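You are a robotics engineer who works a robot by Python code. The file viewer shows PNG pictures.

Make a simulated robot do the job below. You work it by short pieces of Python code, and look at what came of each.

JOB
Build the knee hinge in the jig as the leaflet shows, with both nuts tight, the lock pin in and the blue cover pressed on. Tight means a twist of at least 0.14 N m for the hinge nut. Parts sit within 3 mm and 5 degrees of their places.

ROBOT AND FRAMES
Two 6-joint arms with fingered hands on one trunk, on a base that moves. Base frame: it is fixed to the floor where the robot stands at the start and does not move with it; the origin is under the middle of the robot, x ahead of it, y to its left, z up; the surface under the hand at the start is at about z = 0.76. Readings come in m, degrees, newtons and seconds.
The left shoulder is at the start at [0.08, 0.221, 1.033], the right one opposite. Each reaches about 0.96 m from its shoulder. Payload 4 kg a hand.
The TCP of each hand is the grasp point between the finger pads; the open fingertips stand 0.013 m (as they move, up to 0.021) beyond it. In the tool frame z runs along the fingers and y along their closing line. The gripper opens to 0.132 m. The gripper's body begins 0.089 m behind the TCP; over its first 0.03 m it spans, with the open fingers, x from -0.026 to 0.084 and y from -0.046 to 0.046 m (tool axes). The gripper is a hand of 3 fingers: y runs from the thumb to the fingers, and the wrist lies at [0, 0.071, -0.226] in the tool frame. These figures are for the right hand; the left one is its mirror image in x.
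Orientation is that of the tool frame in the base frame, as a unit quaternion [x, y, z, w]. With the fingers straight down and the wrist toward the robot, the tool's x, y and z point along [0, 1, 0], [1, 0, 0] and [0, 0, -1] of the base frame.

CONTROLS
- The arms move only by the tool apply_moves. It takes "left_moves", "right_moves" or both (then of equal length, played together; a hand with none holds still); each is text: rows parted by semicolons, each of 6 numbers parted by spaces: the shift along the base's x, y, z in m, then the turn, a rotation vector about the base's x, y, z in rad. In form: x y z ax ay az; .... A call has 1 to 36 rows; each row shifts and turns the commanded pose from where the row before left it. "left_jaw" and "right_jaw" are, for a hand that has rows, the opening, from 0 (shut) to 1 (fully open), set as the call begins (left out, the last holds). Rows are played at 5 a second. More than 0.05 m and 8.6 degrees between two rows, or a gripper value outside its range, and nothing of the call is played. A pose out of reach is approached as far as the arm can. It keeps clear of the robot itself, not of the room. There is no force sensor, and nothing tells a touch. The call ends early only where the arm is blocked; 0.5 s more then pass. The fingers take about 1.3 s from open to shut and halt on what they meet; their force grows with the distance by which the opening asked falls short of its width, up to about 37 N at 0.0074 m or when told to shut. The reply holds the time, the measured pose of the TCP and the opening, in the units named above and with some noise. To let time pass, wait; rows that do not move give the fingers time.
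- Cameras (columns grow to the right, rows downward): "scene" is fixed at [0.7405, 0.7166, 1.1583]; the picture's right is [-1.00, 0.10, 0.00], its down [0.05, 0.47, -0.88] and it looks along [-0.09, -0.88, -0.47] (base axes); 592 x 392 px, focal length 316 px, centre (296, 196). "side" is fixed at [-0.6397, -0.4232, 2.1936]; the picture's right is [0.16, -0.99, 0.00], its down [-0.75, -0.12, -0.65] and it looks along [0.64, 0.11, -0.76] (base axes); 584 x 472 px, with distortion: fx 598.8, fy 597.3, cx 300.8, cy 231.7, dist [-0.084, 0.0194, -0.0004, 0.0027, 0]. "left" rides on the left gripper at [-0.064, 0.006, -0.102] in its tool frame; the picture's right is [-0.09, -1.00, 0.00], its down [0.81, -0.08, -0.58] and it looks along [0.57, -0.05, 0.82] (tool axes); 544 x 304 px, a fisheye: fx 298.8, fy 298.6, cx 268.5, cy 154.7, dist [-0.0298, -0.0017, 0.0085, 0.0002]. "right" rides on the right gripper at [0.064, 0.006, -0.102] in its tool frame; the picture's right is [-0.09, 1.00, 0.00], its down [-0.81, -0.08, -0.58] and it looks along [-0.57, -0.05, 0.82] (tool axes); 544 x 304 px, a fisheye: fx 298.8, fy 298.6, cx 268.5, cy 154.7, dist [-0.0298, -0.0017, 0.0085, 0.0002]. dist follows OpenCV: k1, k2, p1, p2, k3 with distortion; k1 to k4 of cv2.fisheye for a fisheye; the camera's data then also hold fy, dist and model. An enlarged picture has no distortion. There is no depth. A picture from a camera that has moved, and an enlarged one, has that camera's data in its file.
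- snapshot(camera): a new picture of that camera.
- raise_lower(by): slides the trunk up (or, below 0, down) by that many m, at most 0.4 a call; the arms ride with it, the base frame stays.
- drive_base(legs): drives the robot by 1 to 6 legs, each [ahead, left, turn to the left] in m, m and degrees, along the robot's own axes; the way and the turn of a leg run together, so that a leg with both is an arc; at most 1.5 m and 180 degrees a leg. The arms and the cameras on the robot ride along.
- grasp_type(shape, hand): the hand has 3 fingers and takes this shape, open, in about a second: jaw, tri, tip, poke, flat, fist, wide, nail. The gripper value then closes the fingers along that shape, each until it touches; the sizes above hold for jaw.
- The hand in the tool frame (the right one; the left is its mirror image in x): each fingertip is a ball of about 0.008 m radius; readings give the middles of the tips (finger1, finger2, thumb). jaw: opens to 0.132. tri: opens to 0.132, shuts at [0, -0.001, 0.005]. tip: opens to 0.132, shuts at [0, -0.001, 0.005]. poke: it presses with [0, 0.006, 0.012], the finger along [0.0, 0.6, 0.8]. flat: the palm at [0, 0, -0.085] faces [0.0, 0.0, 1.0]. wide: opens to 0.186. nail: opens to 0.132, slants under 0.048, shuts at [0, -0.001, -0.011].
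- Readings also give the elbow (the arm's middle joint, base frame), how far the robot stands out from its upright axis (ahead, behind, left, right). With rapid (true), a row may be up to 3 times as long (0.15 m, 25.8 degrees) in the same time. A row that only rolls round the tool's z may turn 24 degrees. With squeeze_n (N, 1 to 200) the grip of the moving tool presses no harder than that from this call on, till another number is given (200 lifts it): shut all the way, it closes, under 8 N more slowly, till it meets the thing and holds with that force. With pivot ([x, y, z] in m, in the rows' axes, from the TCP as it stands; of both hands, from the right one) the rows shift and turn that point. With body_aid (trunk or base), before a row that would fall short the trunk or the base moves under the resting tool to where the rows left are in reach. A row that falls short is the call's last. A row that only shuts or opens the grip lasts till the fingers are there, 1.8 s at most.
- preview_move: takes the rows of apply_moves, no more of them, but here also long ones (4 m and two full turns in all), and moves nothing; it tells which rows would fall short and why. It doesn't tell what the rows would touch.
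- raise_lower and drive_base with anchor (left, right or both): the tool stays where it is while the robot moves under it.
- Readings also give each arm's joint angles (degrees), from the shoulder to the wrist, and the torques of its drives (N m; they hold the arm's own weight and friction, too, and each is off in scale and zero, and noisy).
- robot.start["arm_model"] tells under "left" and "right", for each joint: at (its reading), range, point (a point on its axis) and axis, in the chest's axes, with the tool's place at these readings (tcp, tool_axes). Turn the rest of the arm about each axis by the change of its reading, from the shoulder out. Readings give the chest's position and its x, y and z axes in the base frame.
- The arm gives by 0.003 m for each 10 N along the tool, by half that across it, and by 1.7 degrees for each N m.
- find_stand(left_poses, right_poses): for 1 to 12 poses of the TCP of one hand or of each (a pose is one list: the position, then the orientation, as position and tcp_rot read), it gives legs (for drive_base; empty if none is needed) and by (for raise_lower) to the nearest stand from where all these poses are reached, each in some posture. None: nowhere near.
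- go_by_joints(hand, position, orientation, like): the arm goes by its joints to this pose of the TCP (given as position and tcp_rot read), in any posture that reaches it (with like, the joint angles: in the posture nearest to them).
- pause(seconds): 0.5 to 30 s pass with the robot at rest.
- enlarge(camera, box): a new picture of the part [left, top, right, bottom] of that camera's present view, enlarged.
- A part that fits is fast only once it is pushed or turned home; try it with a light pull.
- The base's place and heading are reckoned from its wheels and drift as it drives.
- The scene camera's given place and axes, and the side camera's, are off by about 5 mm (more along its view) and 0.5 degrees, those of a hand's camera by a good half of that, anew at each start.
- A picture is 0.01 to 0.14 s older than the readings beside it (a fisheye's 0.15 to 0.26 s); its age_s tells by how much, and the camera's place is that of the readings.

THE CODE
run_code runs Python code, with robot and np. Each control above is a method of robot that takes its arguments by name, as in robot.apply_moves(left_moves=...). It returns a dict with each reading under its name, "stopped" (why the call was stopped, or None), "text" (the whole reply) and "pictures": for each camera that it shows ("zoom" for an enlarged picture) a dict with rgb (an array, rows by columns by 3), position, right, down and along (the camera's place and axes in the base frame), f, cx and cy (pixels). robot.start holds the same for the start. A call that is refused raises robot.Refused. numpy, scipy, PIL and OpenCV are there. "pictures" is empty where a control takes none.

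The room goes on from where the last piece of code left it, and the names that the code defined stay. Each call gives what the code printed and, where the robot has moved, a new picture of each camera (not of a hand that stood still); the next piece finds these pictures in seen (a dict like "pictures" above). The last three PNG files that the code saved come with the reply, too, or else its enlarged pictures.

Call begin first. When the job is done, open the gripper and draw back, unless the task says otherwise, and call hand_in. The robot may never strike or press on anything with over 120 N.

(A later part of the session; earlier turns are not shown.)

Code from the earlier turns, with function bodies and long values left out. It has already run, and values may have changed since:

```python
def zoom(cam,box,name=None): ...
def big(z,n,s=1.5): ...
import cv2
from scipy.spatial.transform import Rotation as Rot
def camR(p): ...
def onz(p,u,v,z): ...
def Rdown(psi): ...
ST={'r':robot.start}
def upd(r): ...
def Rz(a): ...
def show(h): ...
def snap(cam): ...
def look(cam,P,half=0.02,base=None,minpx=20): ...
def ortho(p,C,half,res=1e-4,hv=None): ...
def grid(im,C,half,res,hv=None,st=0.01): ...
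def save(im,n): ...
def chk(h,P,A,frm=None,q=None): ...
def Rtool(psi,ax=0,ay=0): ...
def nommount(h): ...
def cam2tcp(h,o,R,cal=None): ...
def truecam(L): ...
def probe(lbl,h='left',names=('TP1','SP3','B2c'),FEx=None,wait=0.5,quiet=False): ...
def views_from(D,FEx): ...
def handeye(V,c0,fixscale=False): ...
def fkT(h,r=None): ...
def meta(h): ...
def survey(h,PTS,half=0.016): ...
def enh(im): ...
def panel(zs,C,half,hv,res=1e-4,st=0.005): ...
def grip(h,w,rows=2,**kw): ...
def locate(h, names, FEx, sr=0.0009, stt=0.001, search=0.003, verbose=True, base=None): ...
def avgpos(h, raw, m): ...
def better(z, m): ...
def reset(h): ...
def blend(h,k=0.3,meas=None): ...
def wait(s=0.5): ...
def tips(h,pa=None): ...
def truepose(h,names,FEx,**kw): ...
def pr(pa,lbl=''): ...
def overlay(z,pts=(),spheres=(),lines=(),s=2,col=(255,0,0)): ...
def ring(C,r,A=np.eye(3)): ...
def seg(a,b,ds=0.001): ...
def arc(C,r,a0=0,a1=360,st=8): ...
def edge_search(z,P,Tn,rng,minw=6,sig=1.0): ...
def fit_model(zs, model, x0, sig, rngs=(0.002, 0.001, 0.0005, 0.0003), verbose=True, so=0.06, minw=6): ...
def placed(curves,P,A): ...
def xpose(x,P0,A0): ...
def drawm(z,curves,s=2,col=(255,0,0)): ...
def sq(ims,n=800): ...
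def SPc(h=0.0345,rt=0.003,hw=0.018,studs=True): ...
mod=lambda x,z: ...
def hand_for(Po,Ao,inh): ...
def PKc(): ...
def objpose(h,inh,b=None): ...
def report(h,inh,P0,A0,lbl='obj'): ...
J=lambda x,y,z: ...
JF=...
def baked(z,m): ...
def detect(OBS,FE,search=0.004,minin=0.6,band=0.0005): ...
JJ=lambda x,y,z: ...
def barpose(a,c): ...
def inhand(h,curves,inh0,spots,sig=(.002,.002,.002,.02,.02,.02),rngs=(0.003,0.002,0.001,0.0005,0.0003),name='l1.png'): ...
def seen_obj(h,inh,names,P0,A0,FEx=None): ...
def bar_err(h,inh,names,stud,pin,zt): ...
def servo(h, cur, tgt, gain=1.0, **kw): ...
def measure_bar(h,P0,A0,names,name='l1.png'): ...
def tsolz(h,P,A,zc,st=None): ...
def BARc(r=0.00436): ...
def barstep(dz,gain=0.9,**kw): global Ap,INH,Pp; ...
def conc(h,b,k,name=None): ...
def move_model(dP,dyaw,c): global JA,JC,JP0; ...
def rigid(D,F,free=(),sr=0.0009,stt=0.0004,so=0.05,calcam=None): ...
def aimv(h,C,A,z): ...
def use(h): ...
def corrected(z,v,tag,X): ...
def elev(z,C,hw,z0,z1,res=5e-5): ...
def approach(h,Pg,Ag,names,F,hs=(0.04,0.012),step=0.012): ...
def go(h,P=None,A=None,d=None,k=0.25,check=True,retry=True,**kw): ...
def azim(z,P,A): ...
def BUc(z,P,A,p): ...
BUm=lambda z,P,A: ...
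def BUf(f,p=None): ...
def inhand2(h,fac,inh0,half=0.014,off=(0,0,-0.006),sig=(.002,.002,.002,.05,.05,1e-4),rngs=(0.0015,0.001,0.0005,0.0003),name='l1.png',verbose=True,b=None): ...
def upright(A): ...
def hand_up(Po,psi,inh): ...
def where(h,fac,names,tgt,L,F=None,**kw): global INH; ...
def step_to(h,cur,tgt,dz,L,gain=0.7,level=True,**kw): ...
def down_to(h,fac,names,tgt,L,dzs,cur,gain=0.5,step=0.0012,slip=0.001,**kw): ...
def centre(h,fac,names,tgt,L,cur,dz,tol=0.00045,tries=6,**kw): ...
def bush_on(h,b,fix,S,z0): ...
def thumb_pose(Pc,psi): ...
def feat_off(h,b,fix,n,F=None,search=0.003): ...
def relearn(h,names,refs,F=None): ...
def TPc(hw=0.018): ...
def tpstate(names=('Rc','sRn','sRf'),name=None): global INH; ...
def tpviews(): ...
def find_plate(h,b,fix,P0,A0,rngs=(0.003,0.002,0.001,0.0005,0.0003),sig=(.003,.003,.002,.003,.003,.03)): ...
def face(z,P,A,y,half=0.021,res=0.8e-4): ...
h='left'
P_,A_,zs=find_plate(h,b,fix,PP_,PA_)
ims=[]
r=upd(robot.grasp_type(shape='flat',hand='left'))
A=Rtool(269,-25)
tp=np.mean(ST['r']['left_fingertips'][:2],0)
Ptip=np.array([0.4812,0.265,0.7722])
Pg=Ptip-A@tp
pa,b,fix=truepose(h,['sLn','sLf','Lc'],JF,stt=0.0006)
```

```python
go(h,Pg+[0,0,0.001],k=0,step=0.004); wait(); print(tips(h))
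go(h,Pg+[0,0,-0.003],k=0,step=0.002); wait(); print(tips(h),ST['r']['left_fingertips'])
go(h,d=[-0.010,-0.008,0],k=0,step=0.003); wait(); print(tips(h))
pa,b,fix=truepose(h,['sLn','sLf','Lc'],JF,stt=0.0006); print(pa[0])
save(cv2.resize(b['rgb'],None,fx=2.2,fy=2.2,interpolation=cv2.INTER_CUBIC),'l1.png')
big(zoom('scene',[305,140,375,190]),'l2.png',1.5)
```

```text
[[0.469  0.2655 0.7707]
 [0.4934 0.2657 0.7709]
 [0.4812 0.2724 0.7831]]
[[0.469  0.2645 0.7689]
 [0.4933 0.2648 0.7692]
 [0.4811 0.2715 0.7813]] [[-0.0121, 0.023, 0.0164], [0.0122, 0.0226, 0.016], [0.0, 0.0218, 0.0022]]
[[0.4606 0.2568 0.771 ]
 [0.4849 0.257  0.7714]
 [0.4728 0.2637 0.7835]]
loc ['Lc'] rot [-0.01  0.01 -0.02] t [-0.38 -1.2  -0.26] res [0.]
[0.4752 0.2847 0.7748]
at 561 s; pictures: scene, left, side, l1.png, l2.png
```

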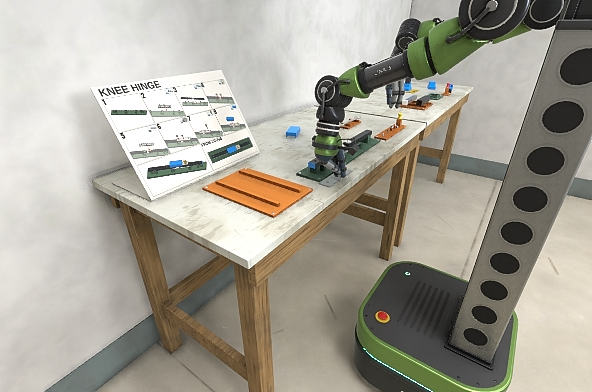

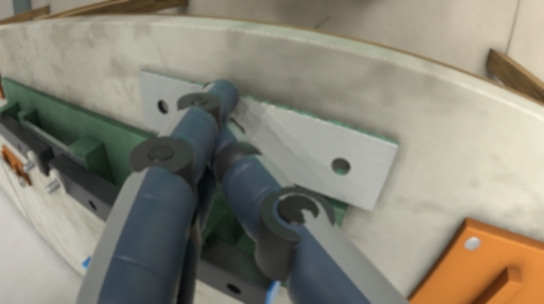

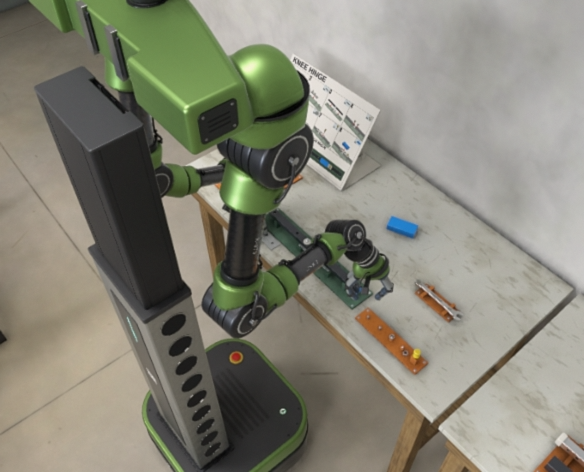

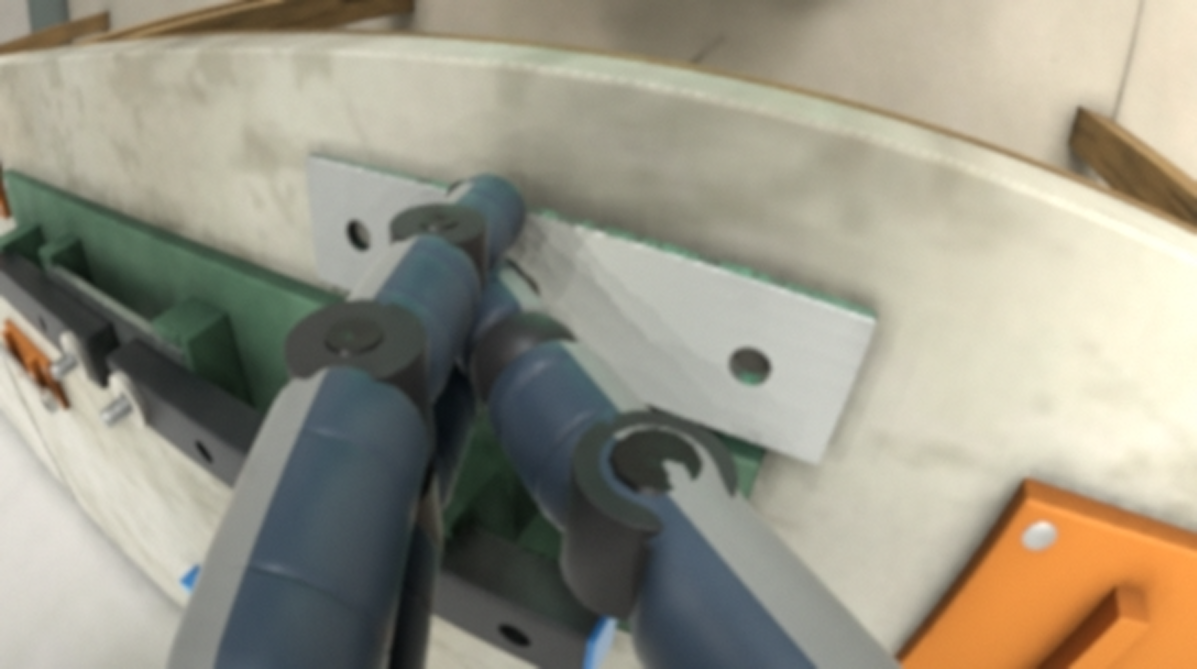

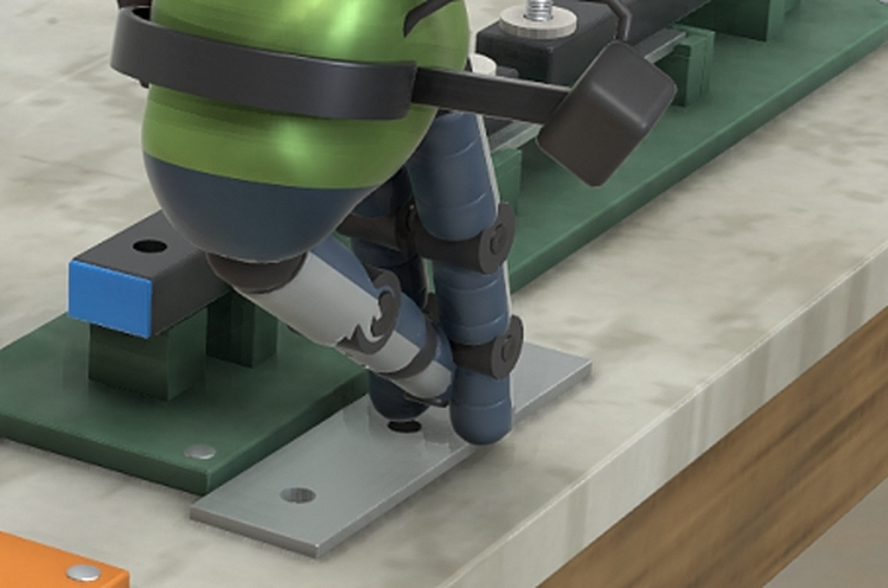

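```python
go(h,d=[0,0,0.012],k=0,step=0.006); wait(); reset(h)
A=Rtool(269,-25)@np.eye(3); A=Rot.from_euler('y',5,degrees=True).as_matrix()@A   # near finger up
ft=np.array(ST['r']['left_fingertips']); print((ft@A.T))
Hc=np.array([0.4812,0.2623,0.7642+0.00675]); Pg=Hc-A@ft[1]
go(h,Pg+[0,0,0.008],A,step=0.01); wait()
b,fix=locate(h,['sLn','sLf','Lc'],JF,stt=0.0006); pa=cam2tcp(h,fix(b)['position'],camR(fix(b)))
P_,A_,zs=find_plate(h,b,fix,P_,A_); print('tips',tips(h,pa),'hole',P_+A_@[0,-0.0025,0]); blend(h,0.6,pa)
save(cv2.resize(b['rgb'],None,fx=2.2,fy=2.2,interpolation=cv2.INTER_CUBIC),'l1.png')
big(zoom('scene',[305,140,375,190]),'l2.png',1.5)
```

```text
[[-0.013  -0.0276 -0.004 ]
 [ 0.0112 -0.0275 -0.006 ]
 [ 0.0003 -0.0207  0.0072]]
loc ['Lc'] rot [0.01 0.   0.01] t [ 0.03  0.66 -0.27] res [0.]
edges 183 median err mm 0.047 inl 0.93
[480.4879 265.1035 764.3136] yaw -1.04 [-0.1377 -0.0126] [0.0906 0.0528 0.1582]
tips [[0.4577 0.2621 0.7816]
 [0.4819 0.2621 0.7796]
 [0.471  0.2689 0.7928]] hole [0.4804 0.2626 0.7643]
at 564 s; pictures: scene, left, side, l1.png, l2.png
```

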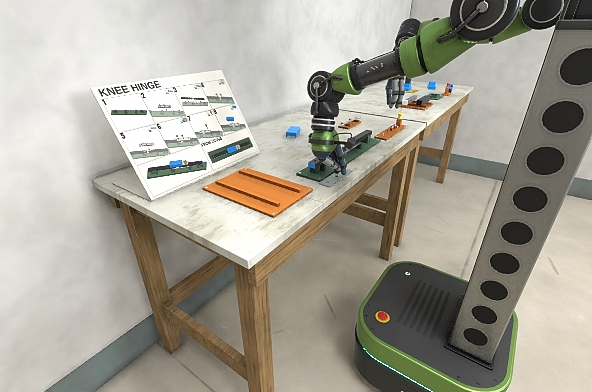

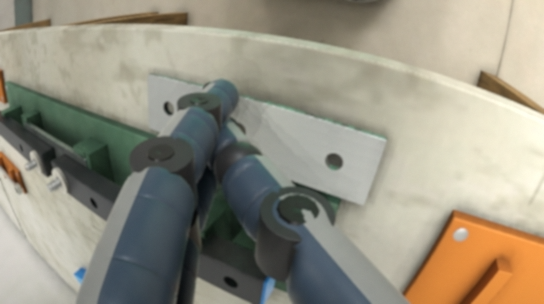

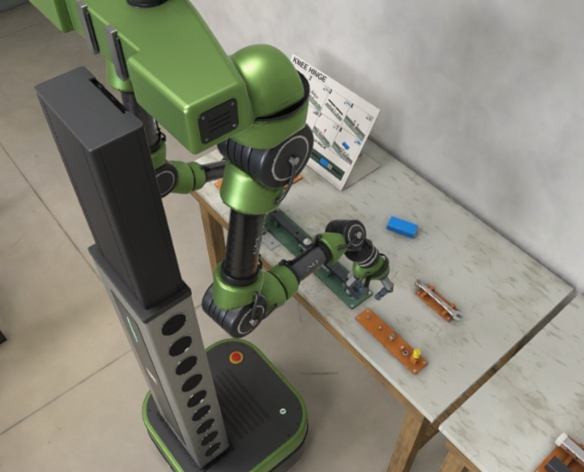

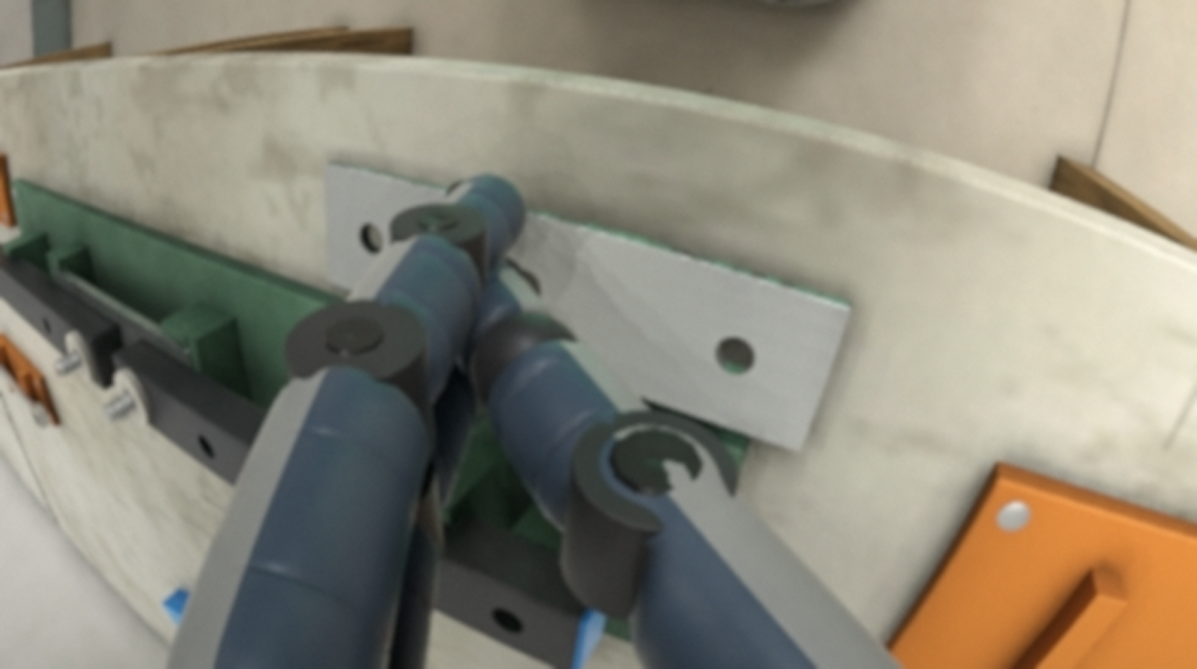

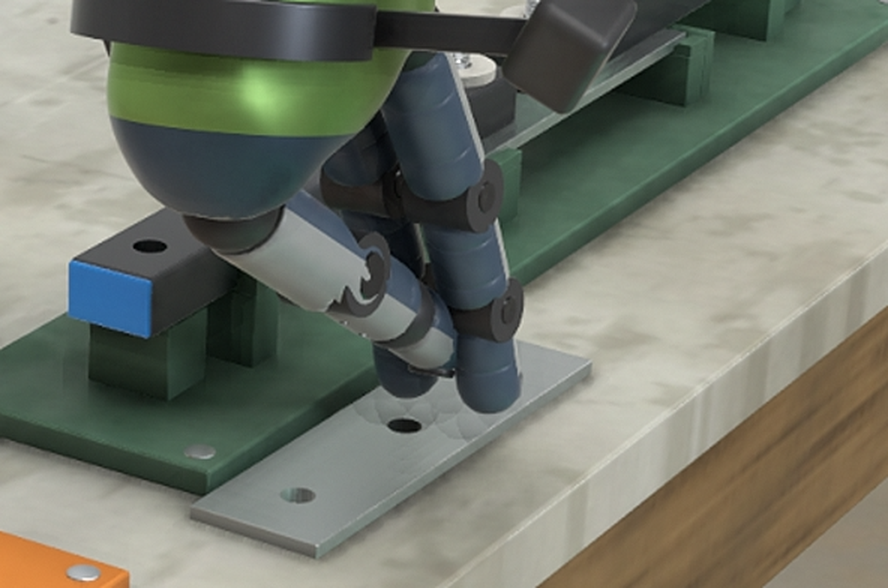

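```python
go(h,Pg+[-0.0005,0.0003,-0.004],k=0,step=0.003); wait(); print(tips(h))
i1=zoom('scene',[315,155,360,188])['rgb']
go(h,d=[-0.009,0,0],k=0,step=0.002); wait(); print(tips(h))
i2=zoom('scene',[315,155,360,188])['rgb']
b=snap(h); save(cv2.resize(b['rgb'],None,fx=2.2,fy=2.2,interpolation=cv2.INTER_CUBIC),'l1.png')
save(sq([i1,i2],600),'l2.png')
```

```text
[[0.4563 0.262  0.7719]
 [0.4805 0.2619 0.7699]
 [0.4696 0.2688 0.7831]]
[[0.4502 0.2624 0.7706]
 [0.4742 0.2613 0.7689]
 [0.4634 0.2693 0.7819]]
at 568 s; pictures: scene, left, side, l1.png, l2.png
```

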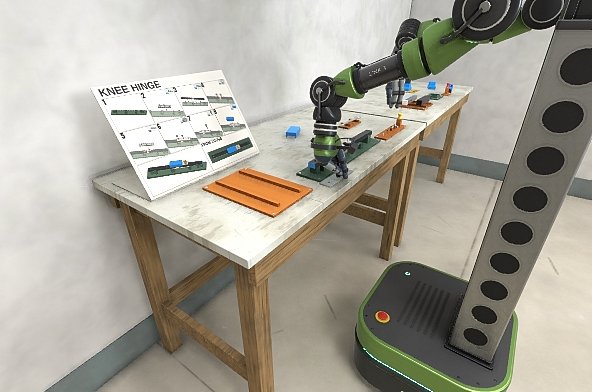

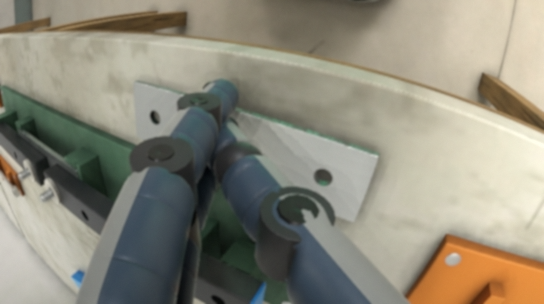

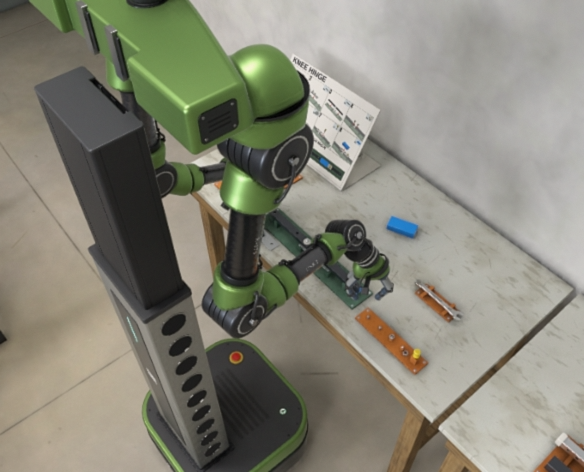

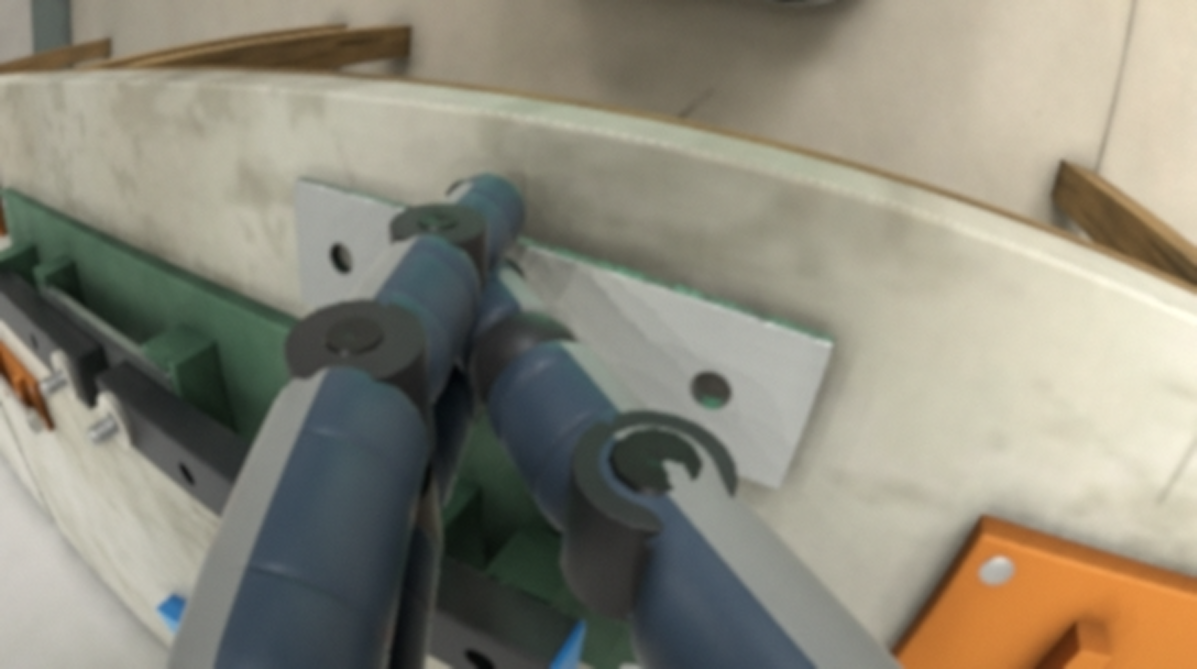

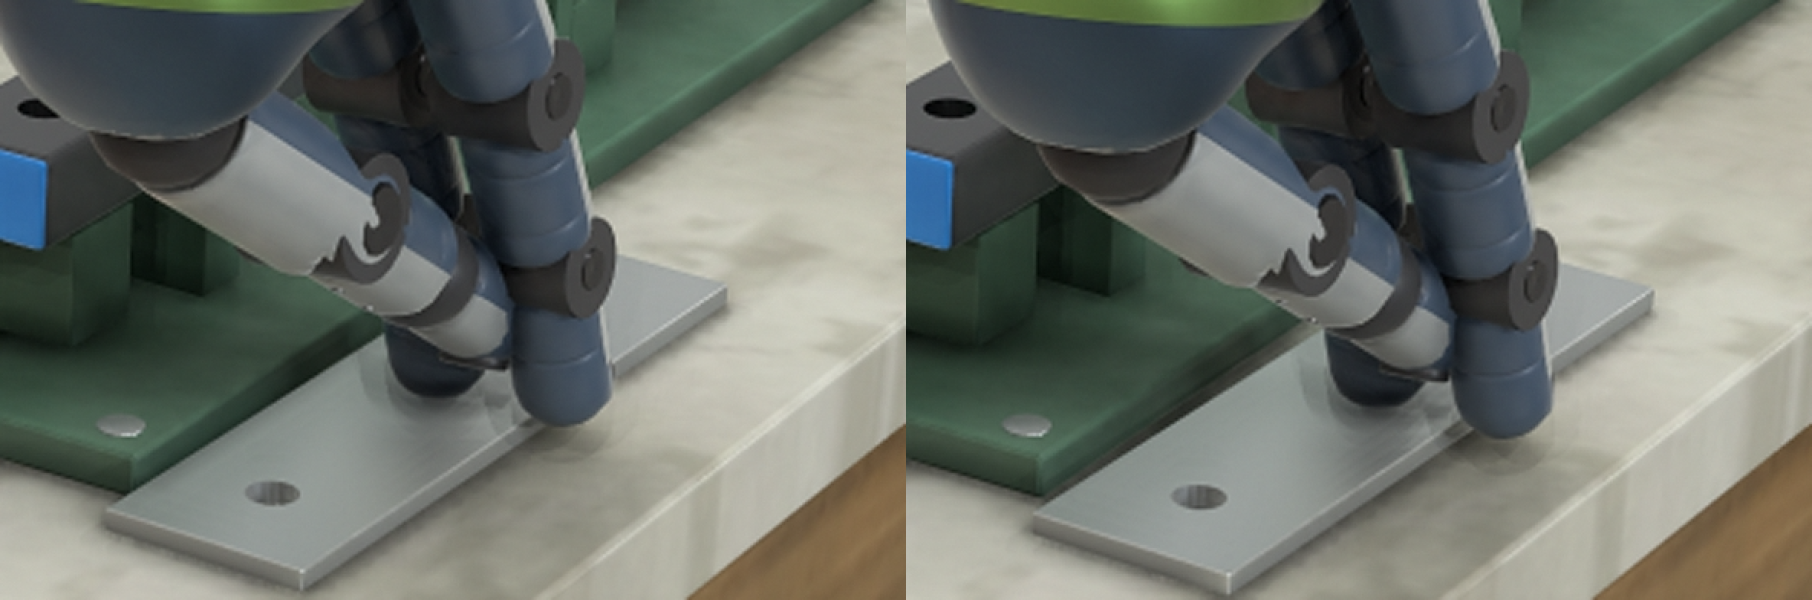

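```python
go(h,d=[-0.011,-0.030,0],k=0,step=0.004); wait(); print(tips(h))
go(h,d=[-0.004,0,0],k=0,step=0.002); wait(); print(tips(h))
tp_=tips(h)[1]
i2=zoom('scene',[315,150,365,188])['rgb']
go(h,d=[0.0015,0.001,0.004],k=0,n=1); go(h,d=[0,0,0.012],k=0,step=0.006); wait(); reset(h)
go(h,[0.46,0.235,0.86],Rdown(200),astep=7)
r=upd(robot.grasp_type(shape='jaw',hand='left')); wait(); reset(h)
b,fix=locate(h,['sLn','sLf','Lc','Lb'],JF,stt=0.0006)
P_,A_,zs=find_plate(h,b,fix,np.r_[tp_[0]+0.001,tp_[1]+0.0035,0.7643],A_,rngs=(0.005,0.003,0.002,0.001,0.0005,0.0003),sig=(.004,.004,.001,.003,.003,.08))
save(drawm(fix(look(h,P_,0.07,b)),placed(TPc(),P_,A_)),'l1.png')
save(sq([i2,zoom('scene',[315,150,365,188])['rgb']],600),'l2.png')
```

```text
!! off by 3.9 mm 0.5 deg ["left joints allow a turn about the tool's z of: [60.0, -280.0]"]
[[0.4389 0.2335 0.7718]
 [0.4627 0.2333 0.7696]
 [0.4521 0.2404 0.783 ]]
!! off by 3.4 mm 0.5 deg ["left joints allow a turn about the tool's z of: [60.0, -280.0]"]
[[0.4348 0.2323 0.7714]
 [0.4586 0.2322 0.7693]
 [0.448  0.2392 0.7827]]
loc ['sLn', 'sLf', 'Lc', 'Lb'] rot [0.1  0.05 0.08] t [1.38 0.29 0.24] res [0.07 0.02 0.21 0.03]
edges 62 median err mm 0.100 inl 0.53
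[454.5281 233.6544 764.786 ] yaw 1.00 [-0.1368  0.0037] [0.0698 0.1997 0.4294]
at 578 s; pictures: scene, left, side, l1.png, l2.png
```

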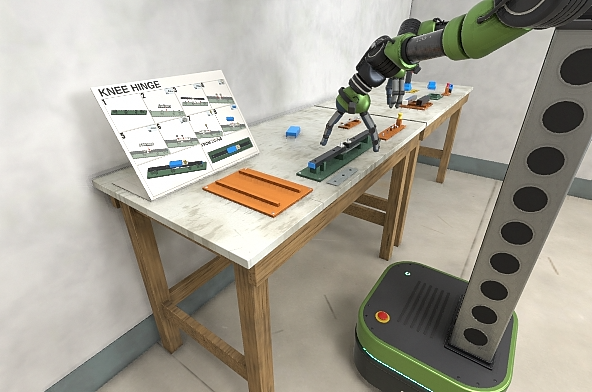

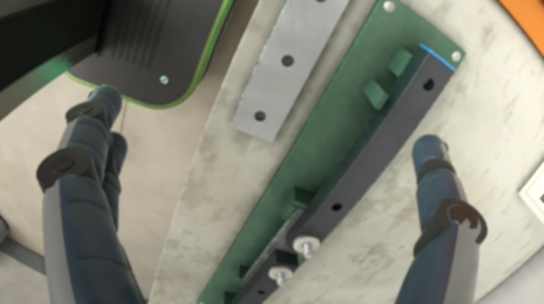

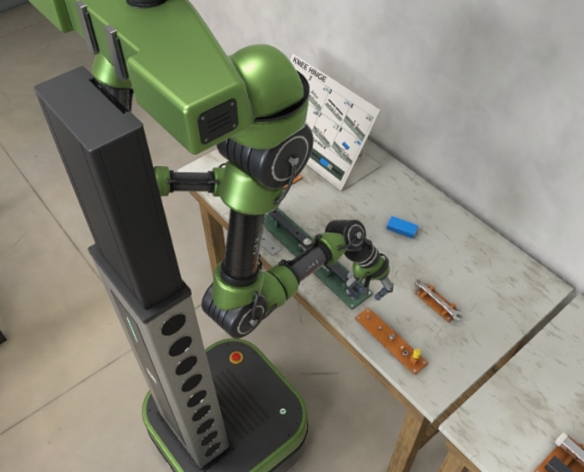

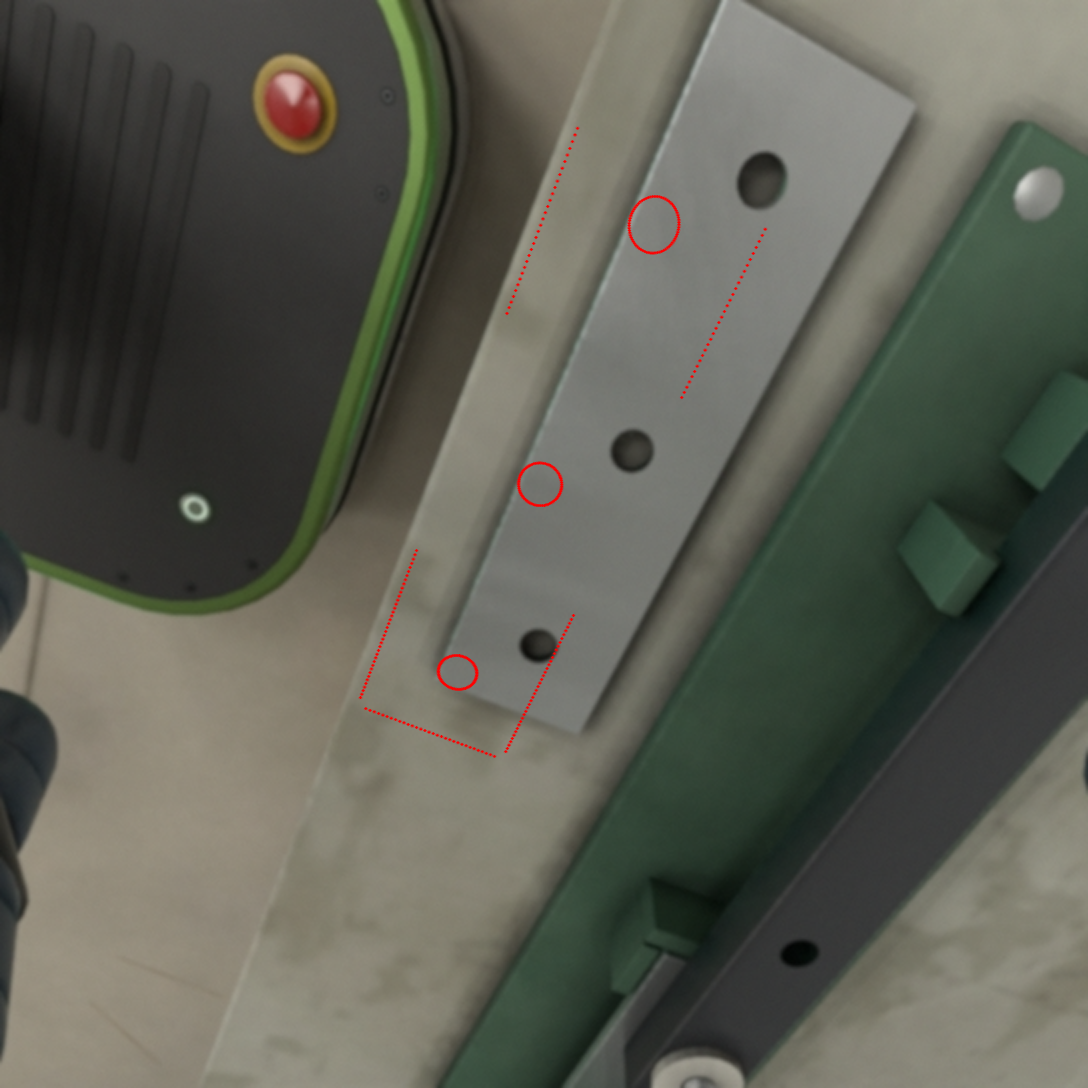

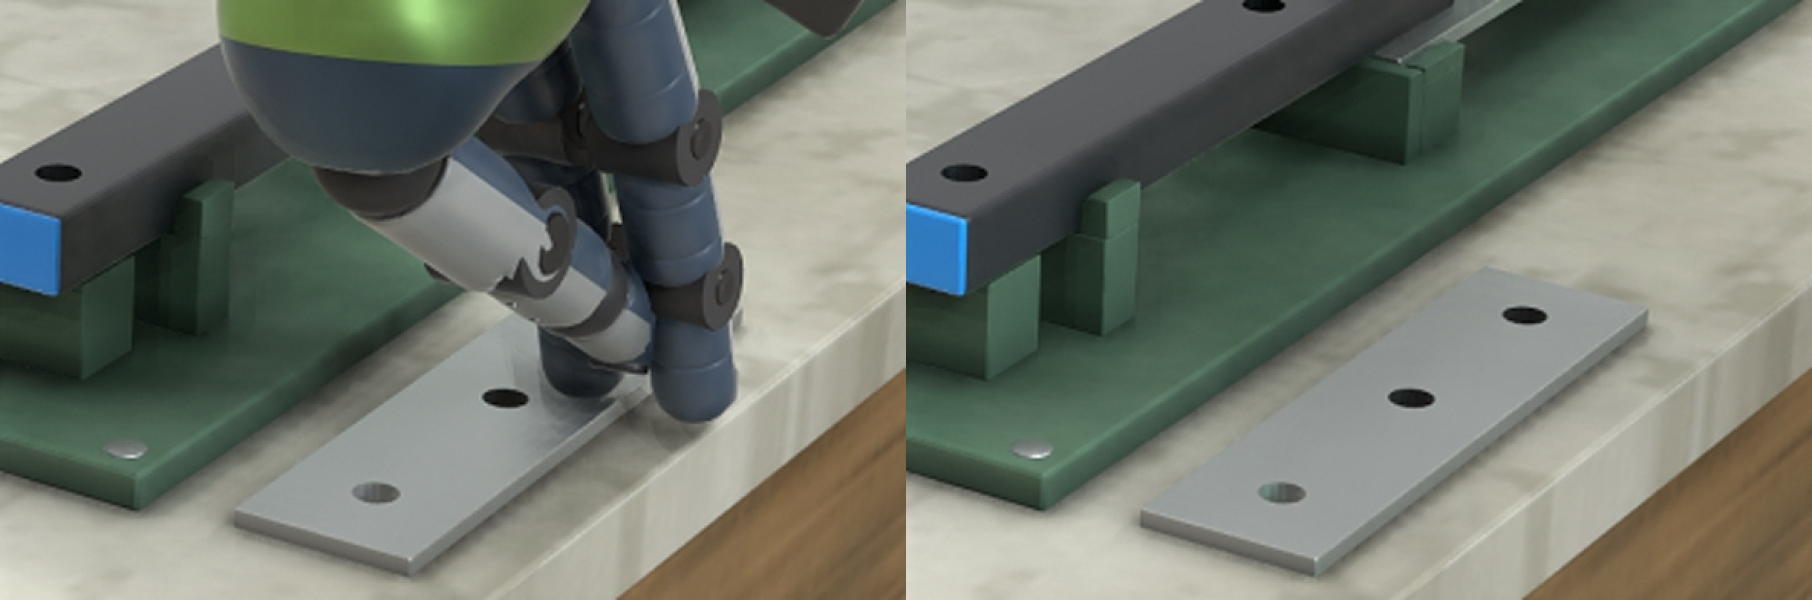

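```python
zz=fix(look(h,P_,0.07,b))
Hs=[onz(zz,x/2,y/2,0.7643) for x,y in ((762,181),(632,451),(538,646))]; print(Hs)
a_=np.degrees(np.arctan2(*(Hs[0]-Hs[2])[[1,0]]))-90
P_,A_,zs=find_plate(h,b,fix,Hs[1]+[0,0.0025,0],Rz(a_))
im=grid(ortho(zz,np.r_[0.475,0.25,0.7643],0.06,res=1.5e-4,hv=0.09),np.r_[0.475,0.25,0.7643],0.06,1.5e-4,hv=0.09); save(im,'l1.png')
```

```text
[array([0.4675, 0.2948, 0.7643]), array([0.4685, 0.2447, 0.7643]), array([0.4694, 0.1976, 0.7643])]
edges 144 median err mm 0.031 inl 1.00
[468.2975 247.355  764.6936] yaw 1.15 [-0.0193 -0.0282] [0.0752 0.1013 0.345 ]
at 578 s; pictures: l1.png
```

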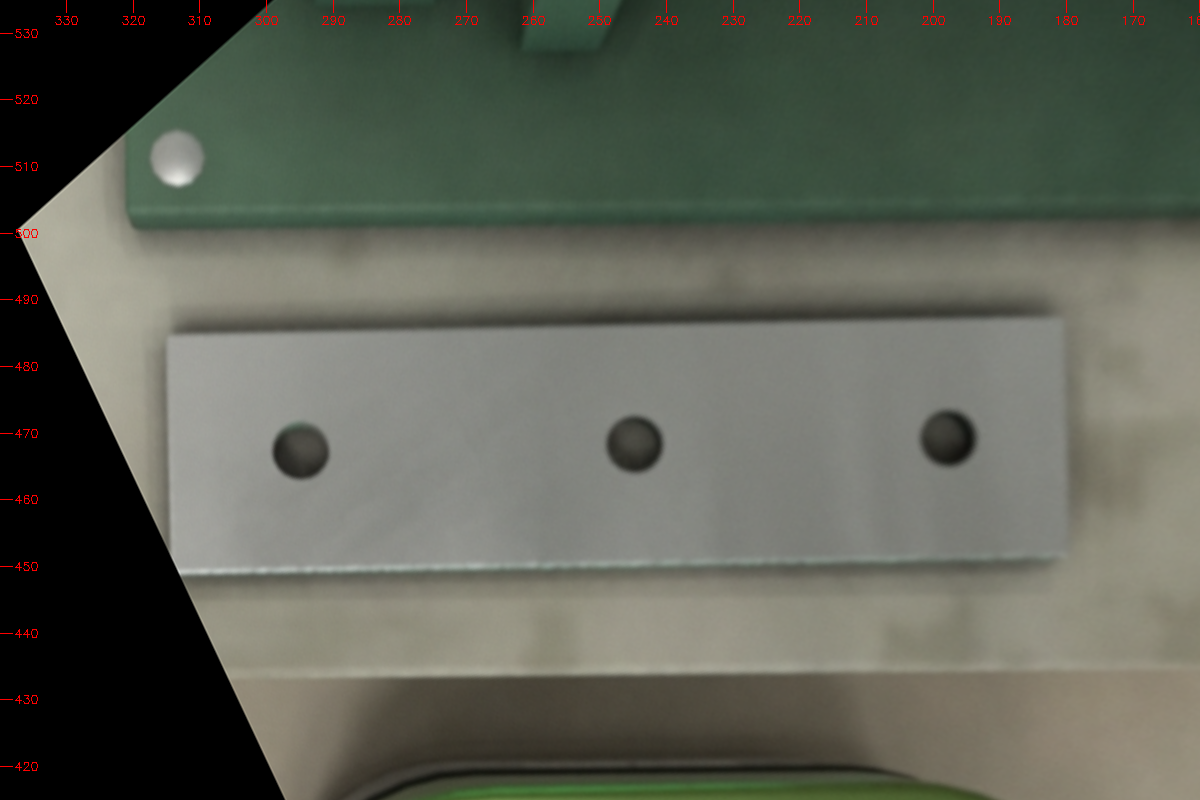

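```python
r=upd(robot.grasp_type(shape='flat',hand='left')); wait(); reset(h)
ft=np.array(ST['r']['left_fingertips']); print(ft)
A=Rtool(181,-4); tp=ft[:2].mean(0); tp[0]=0
Ptip=np.array([0.4948,0.2474,0.7698]); Pg=Ptip-A@tp; print(Pg,chk(h,Pg,A),chk(h,Pg+[-0.012,0,0],A))
go(h,Pg+[-0.005,0,0.06],A,astep=7)
go(h,Pg+[0,0,0.012],A,step=0.012); wait()
pa,b,fix=truepose(h,['sLn','sLf','Lc','Lb'],JF,stt=0.0006); blend(h,0.6,pa); print(tips(h,pa))
go(h,Pg+[0,0,0.003],A,k=0,step=0.004); wait(); print(tips(h))
b=snap(h); save(cv2.resize(b['rgb'],None,fx=2.2,fy=2.2,interpolation=cv2.INTER_CUBIC),'l1.png')
big(zoom('scene',[310,145,370,190]),'l2.png',1.5)
```

```text
[[-0.0117  0.0257  0.0172]
 [ 0.0118  0.0267  0.0163]
 [-0.0002  0.022   0.0008]]
[0.5221 0.2479 0.7847] (np.float64(15.2), array([ -13. ,  -12.6,    0. ,   79.9,  -14.5,  -33. , -156.8]), np.float64(1.181)) (np.float64(16.3), array([ -13.6,  -14.2,    0. ,   81.3,  -15.2,  -32.9, -155.7]), np.float64(1.182))
loc ['sLf'] rot [0.   0.02 0.  ] t [-1.51  0.16 -0.44] res [0.]
[[0.4962 0.2593 0.7809]
 [0.4959 0.2358 0.782 ]
 [0.4998 0.2475 0.7971]]
[[0.4948 0.2596 0.7718]
 [0.4943 0.2361 0.7726]
 [0.4982 0.2477 0.7878]]
at 584 s; pictures: scene, left, side, l1.png, l2.png
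```

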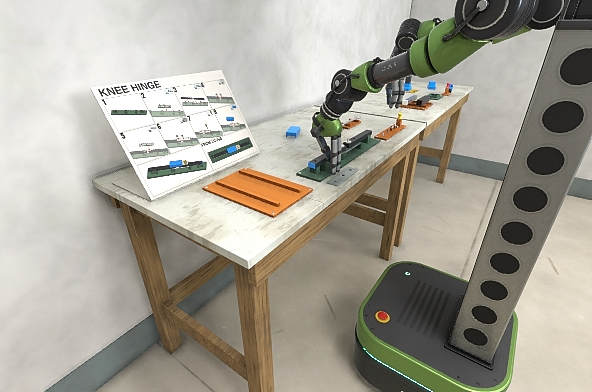

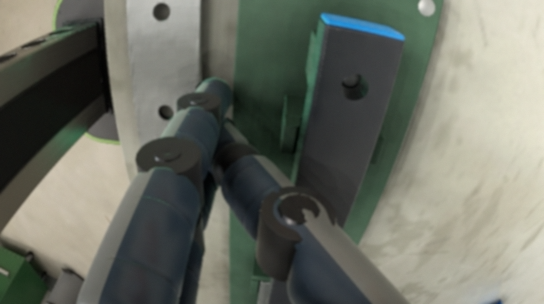

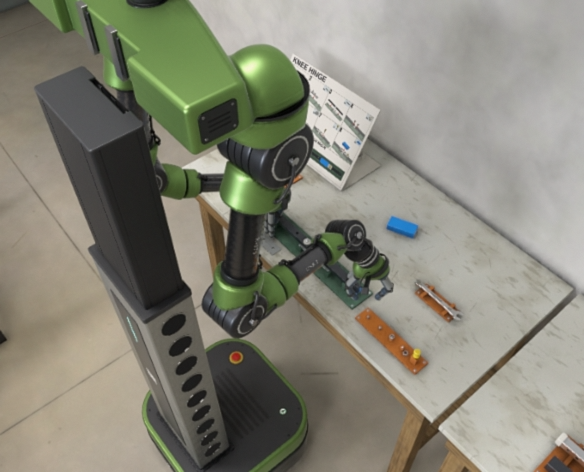

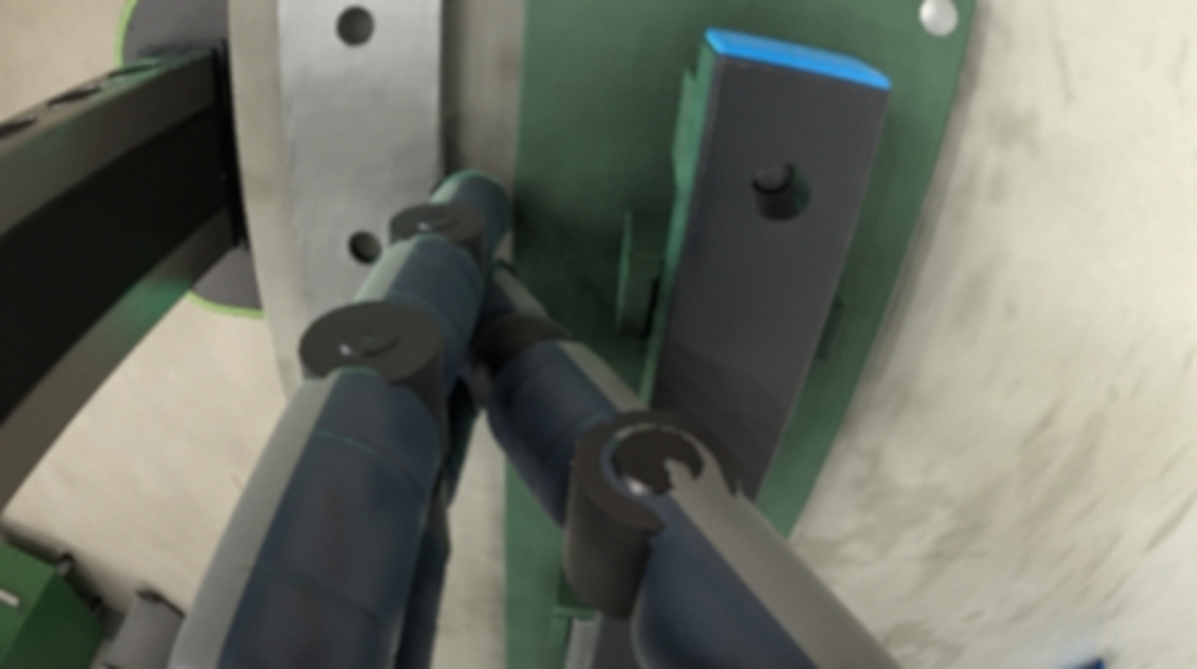

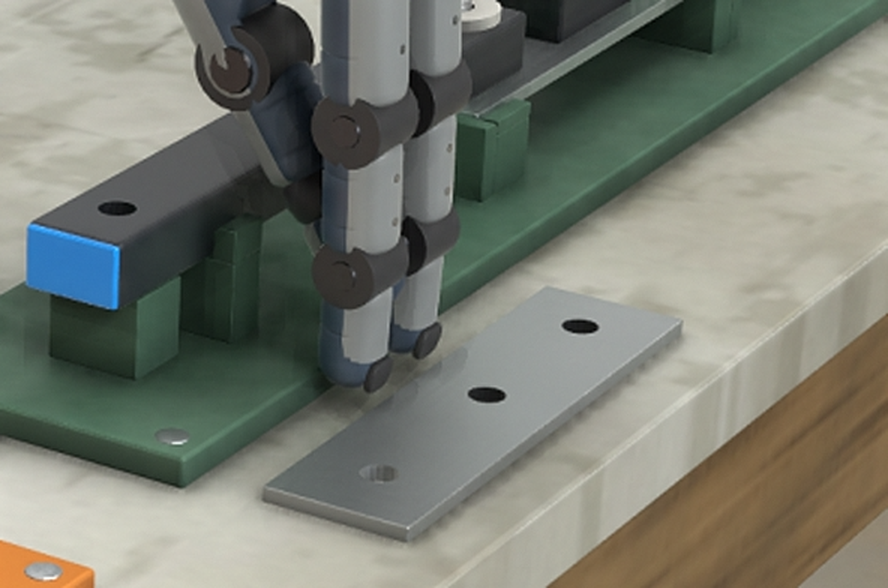

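```python
go(h,d=[-0.001,0,-0.0032],k=0,n=2); wait(); print(tips(h))
i1=zoom('scene',[315,150,365,188])['rgb']
go(h,d=[-0.0065,0,0],k=0,step=0.002); wait(); print(tips(h))
i2=zoom('scene',[315,150,365,188])['rgb']
b,fix=locate(h,['sLn','sLf','Lc','Lb'],JF,stt=0.0006)
P_,A_,zs=find_plate(h,b,fix,P_+[-0.006,0,0],A_,rngs=(0.004,0.003,0.002,0.001,0.0005,0.0003))
save(sq([i1,i2],600),'l2.png'); save(sq([drawm(z,placed(TPc(),P_,A_)) for z in zs],500),'l1.png')
```

```text
[[0.4935 0.2596 0.7683]
 [0.4929 0.2361 0.7691]
 [0.4969 0.2477 0.7843]]
[[0.4877 0.2573 0.7684]
 [0.4871 0.2338 0.7693]
 [0.4911 0.2454 0.7845]]
loc ['sLf'] rot [0.   0.01 0.  ] t [-0.84  0.31 -0.4 ] res [0.]
edges 134 median err mm 0.042 inl 0.96
[464.1    247.5338 764.0075] yaw 0.86 [ 0.0235 -0.0694] [0.0747 0.0537 0.1447]
at 587 s; pictures: scene, left, side, l2.png, l1.png
```

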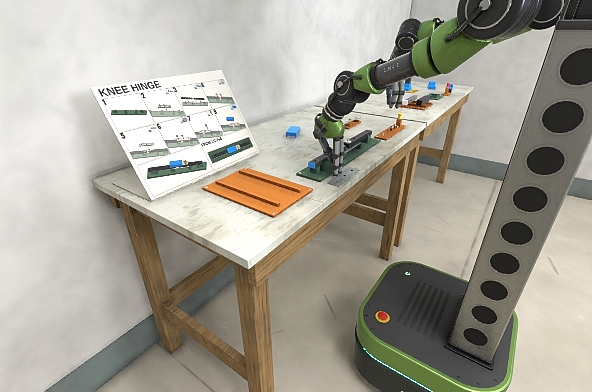

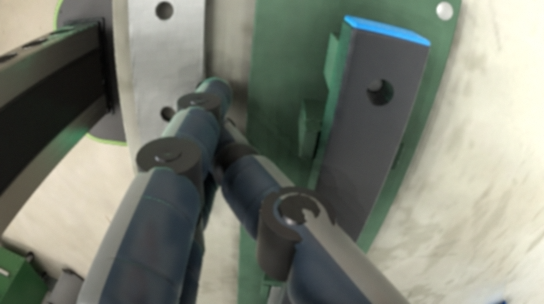

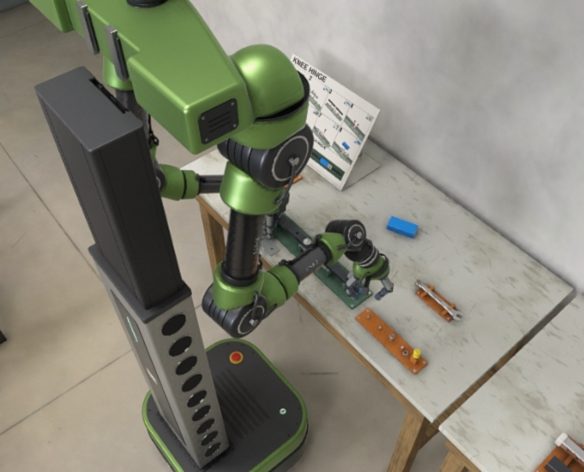

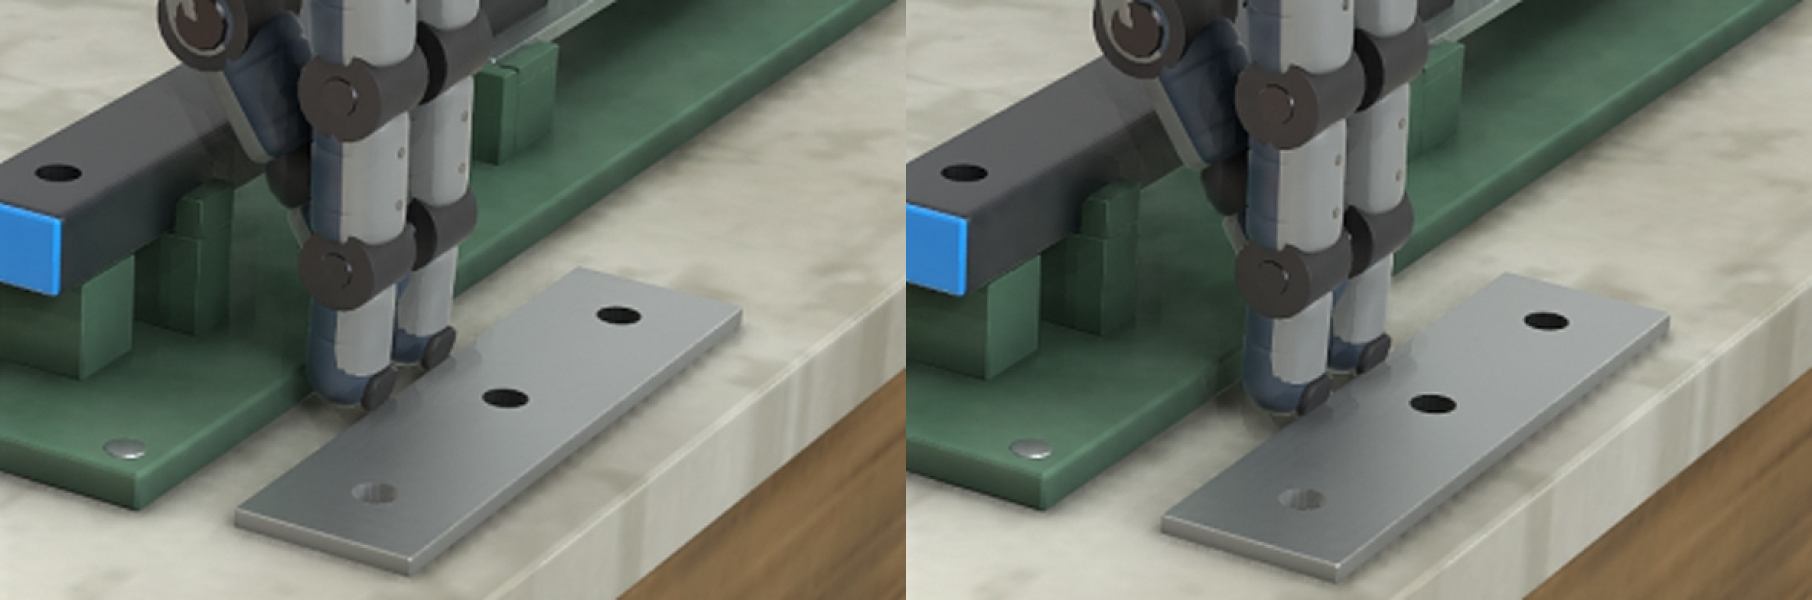

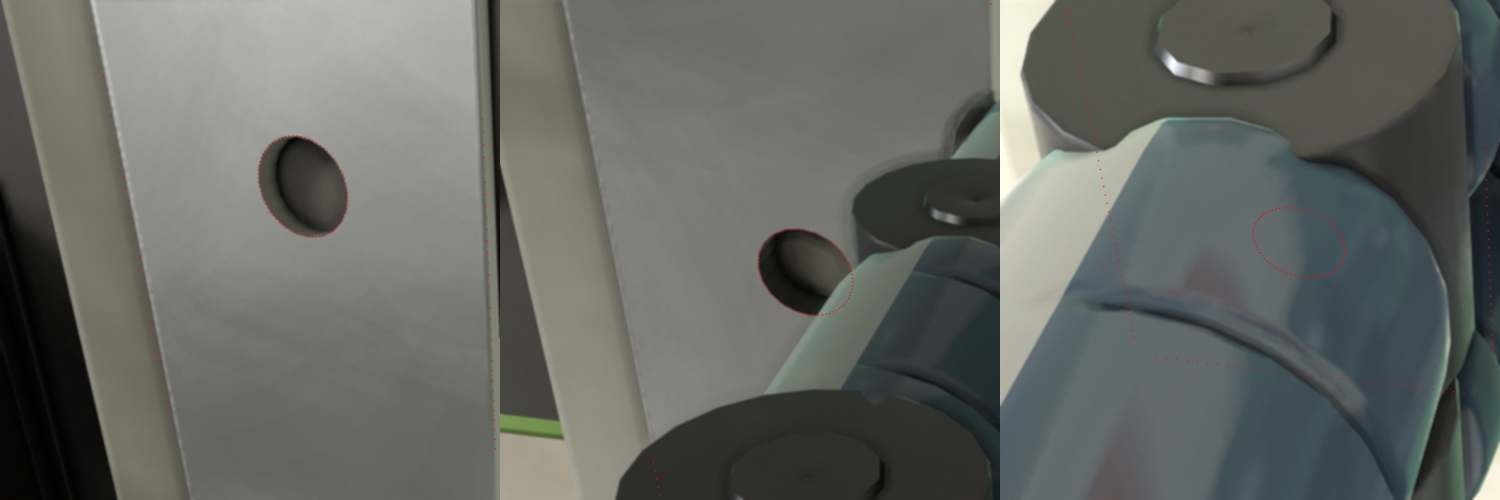

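```python
go(h,d=[-0.003,0,0],k=0,step=0.0015); wait()
go(h,d=[0.002,0,0.002],k=0,n=1); go(h,d=[0,0,0.03],k=0,step=0.008); wait(); reset(h)
go(h,[0.462,0.2475,0.85],Rdown(181),astep=7)
r=upd(robot.grasp_type(shape='nail',hand='left')); reset(h); grip(h,0.044); wait(); print(ST['r']['left_fingertips'],ST['r']['left_width'])
go(h,[0.4615,0.2475,0.785],Rdown(181),step=0.015); wait()
pa,b,fix=truepose(h,['sLn','sLf','Lc','Lb'],JF,stt=0.0006); blend(h,0.6,pa); print(pa[0],tips(h,pa))
P_,A_,zs=find_plate(h,b,fix,P_+[-0.003,0,0],A_,rngs=(0.003,0.002,0.001,0.0005,0.0003))
save(cv2.resize(b['rgb'],None,fx=2.2,fy=2.2,interpolation=cv2.INTER_CUBIC),'l1.png')
big(zoom('scene',[310,140,375,190]),'l2.png',1.6)
```

```text
!! off by 3.7 mm 0.5 deg ["left joints allow a turn about the tool's z of: [10.0, -130.0]"]
[[-0.0123, 0.0297, -0.0108], [0.0116, 0.0302, -0.0107], [0.0004, -0.0311, -0.0114]] 0.0434
loc ['sLf', 'Lc', 'Lb'] rot [0.09 0.13 0.16] t [-1.96 -0.67 -0.39] res [0.04 0.06 0.01]
[0.4633 0.2469 0.7852] [[0.4334 0.2587 0.796 ]
 [0.4333 0.2348 0.7959]
 [0.4944 0.2471 0.7967]]
edges 213 median err mm 0.043 inl 0.94
[460.6908 247.0129 764.2691] yaw 0.99 [ 0.0228 -0.0744] [0.0244 0.0529 0.135 ]
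at 599 s; pictures: scene, left, side, l1.png, l2.png
```

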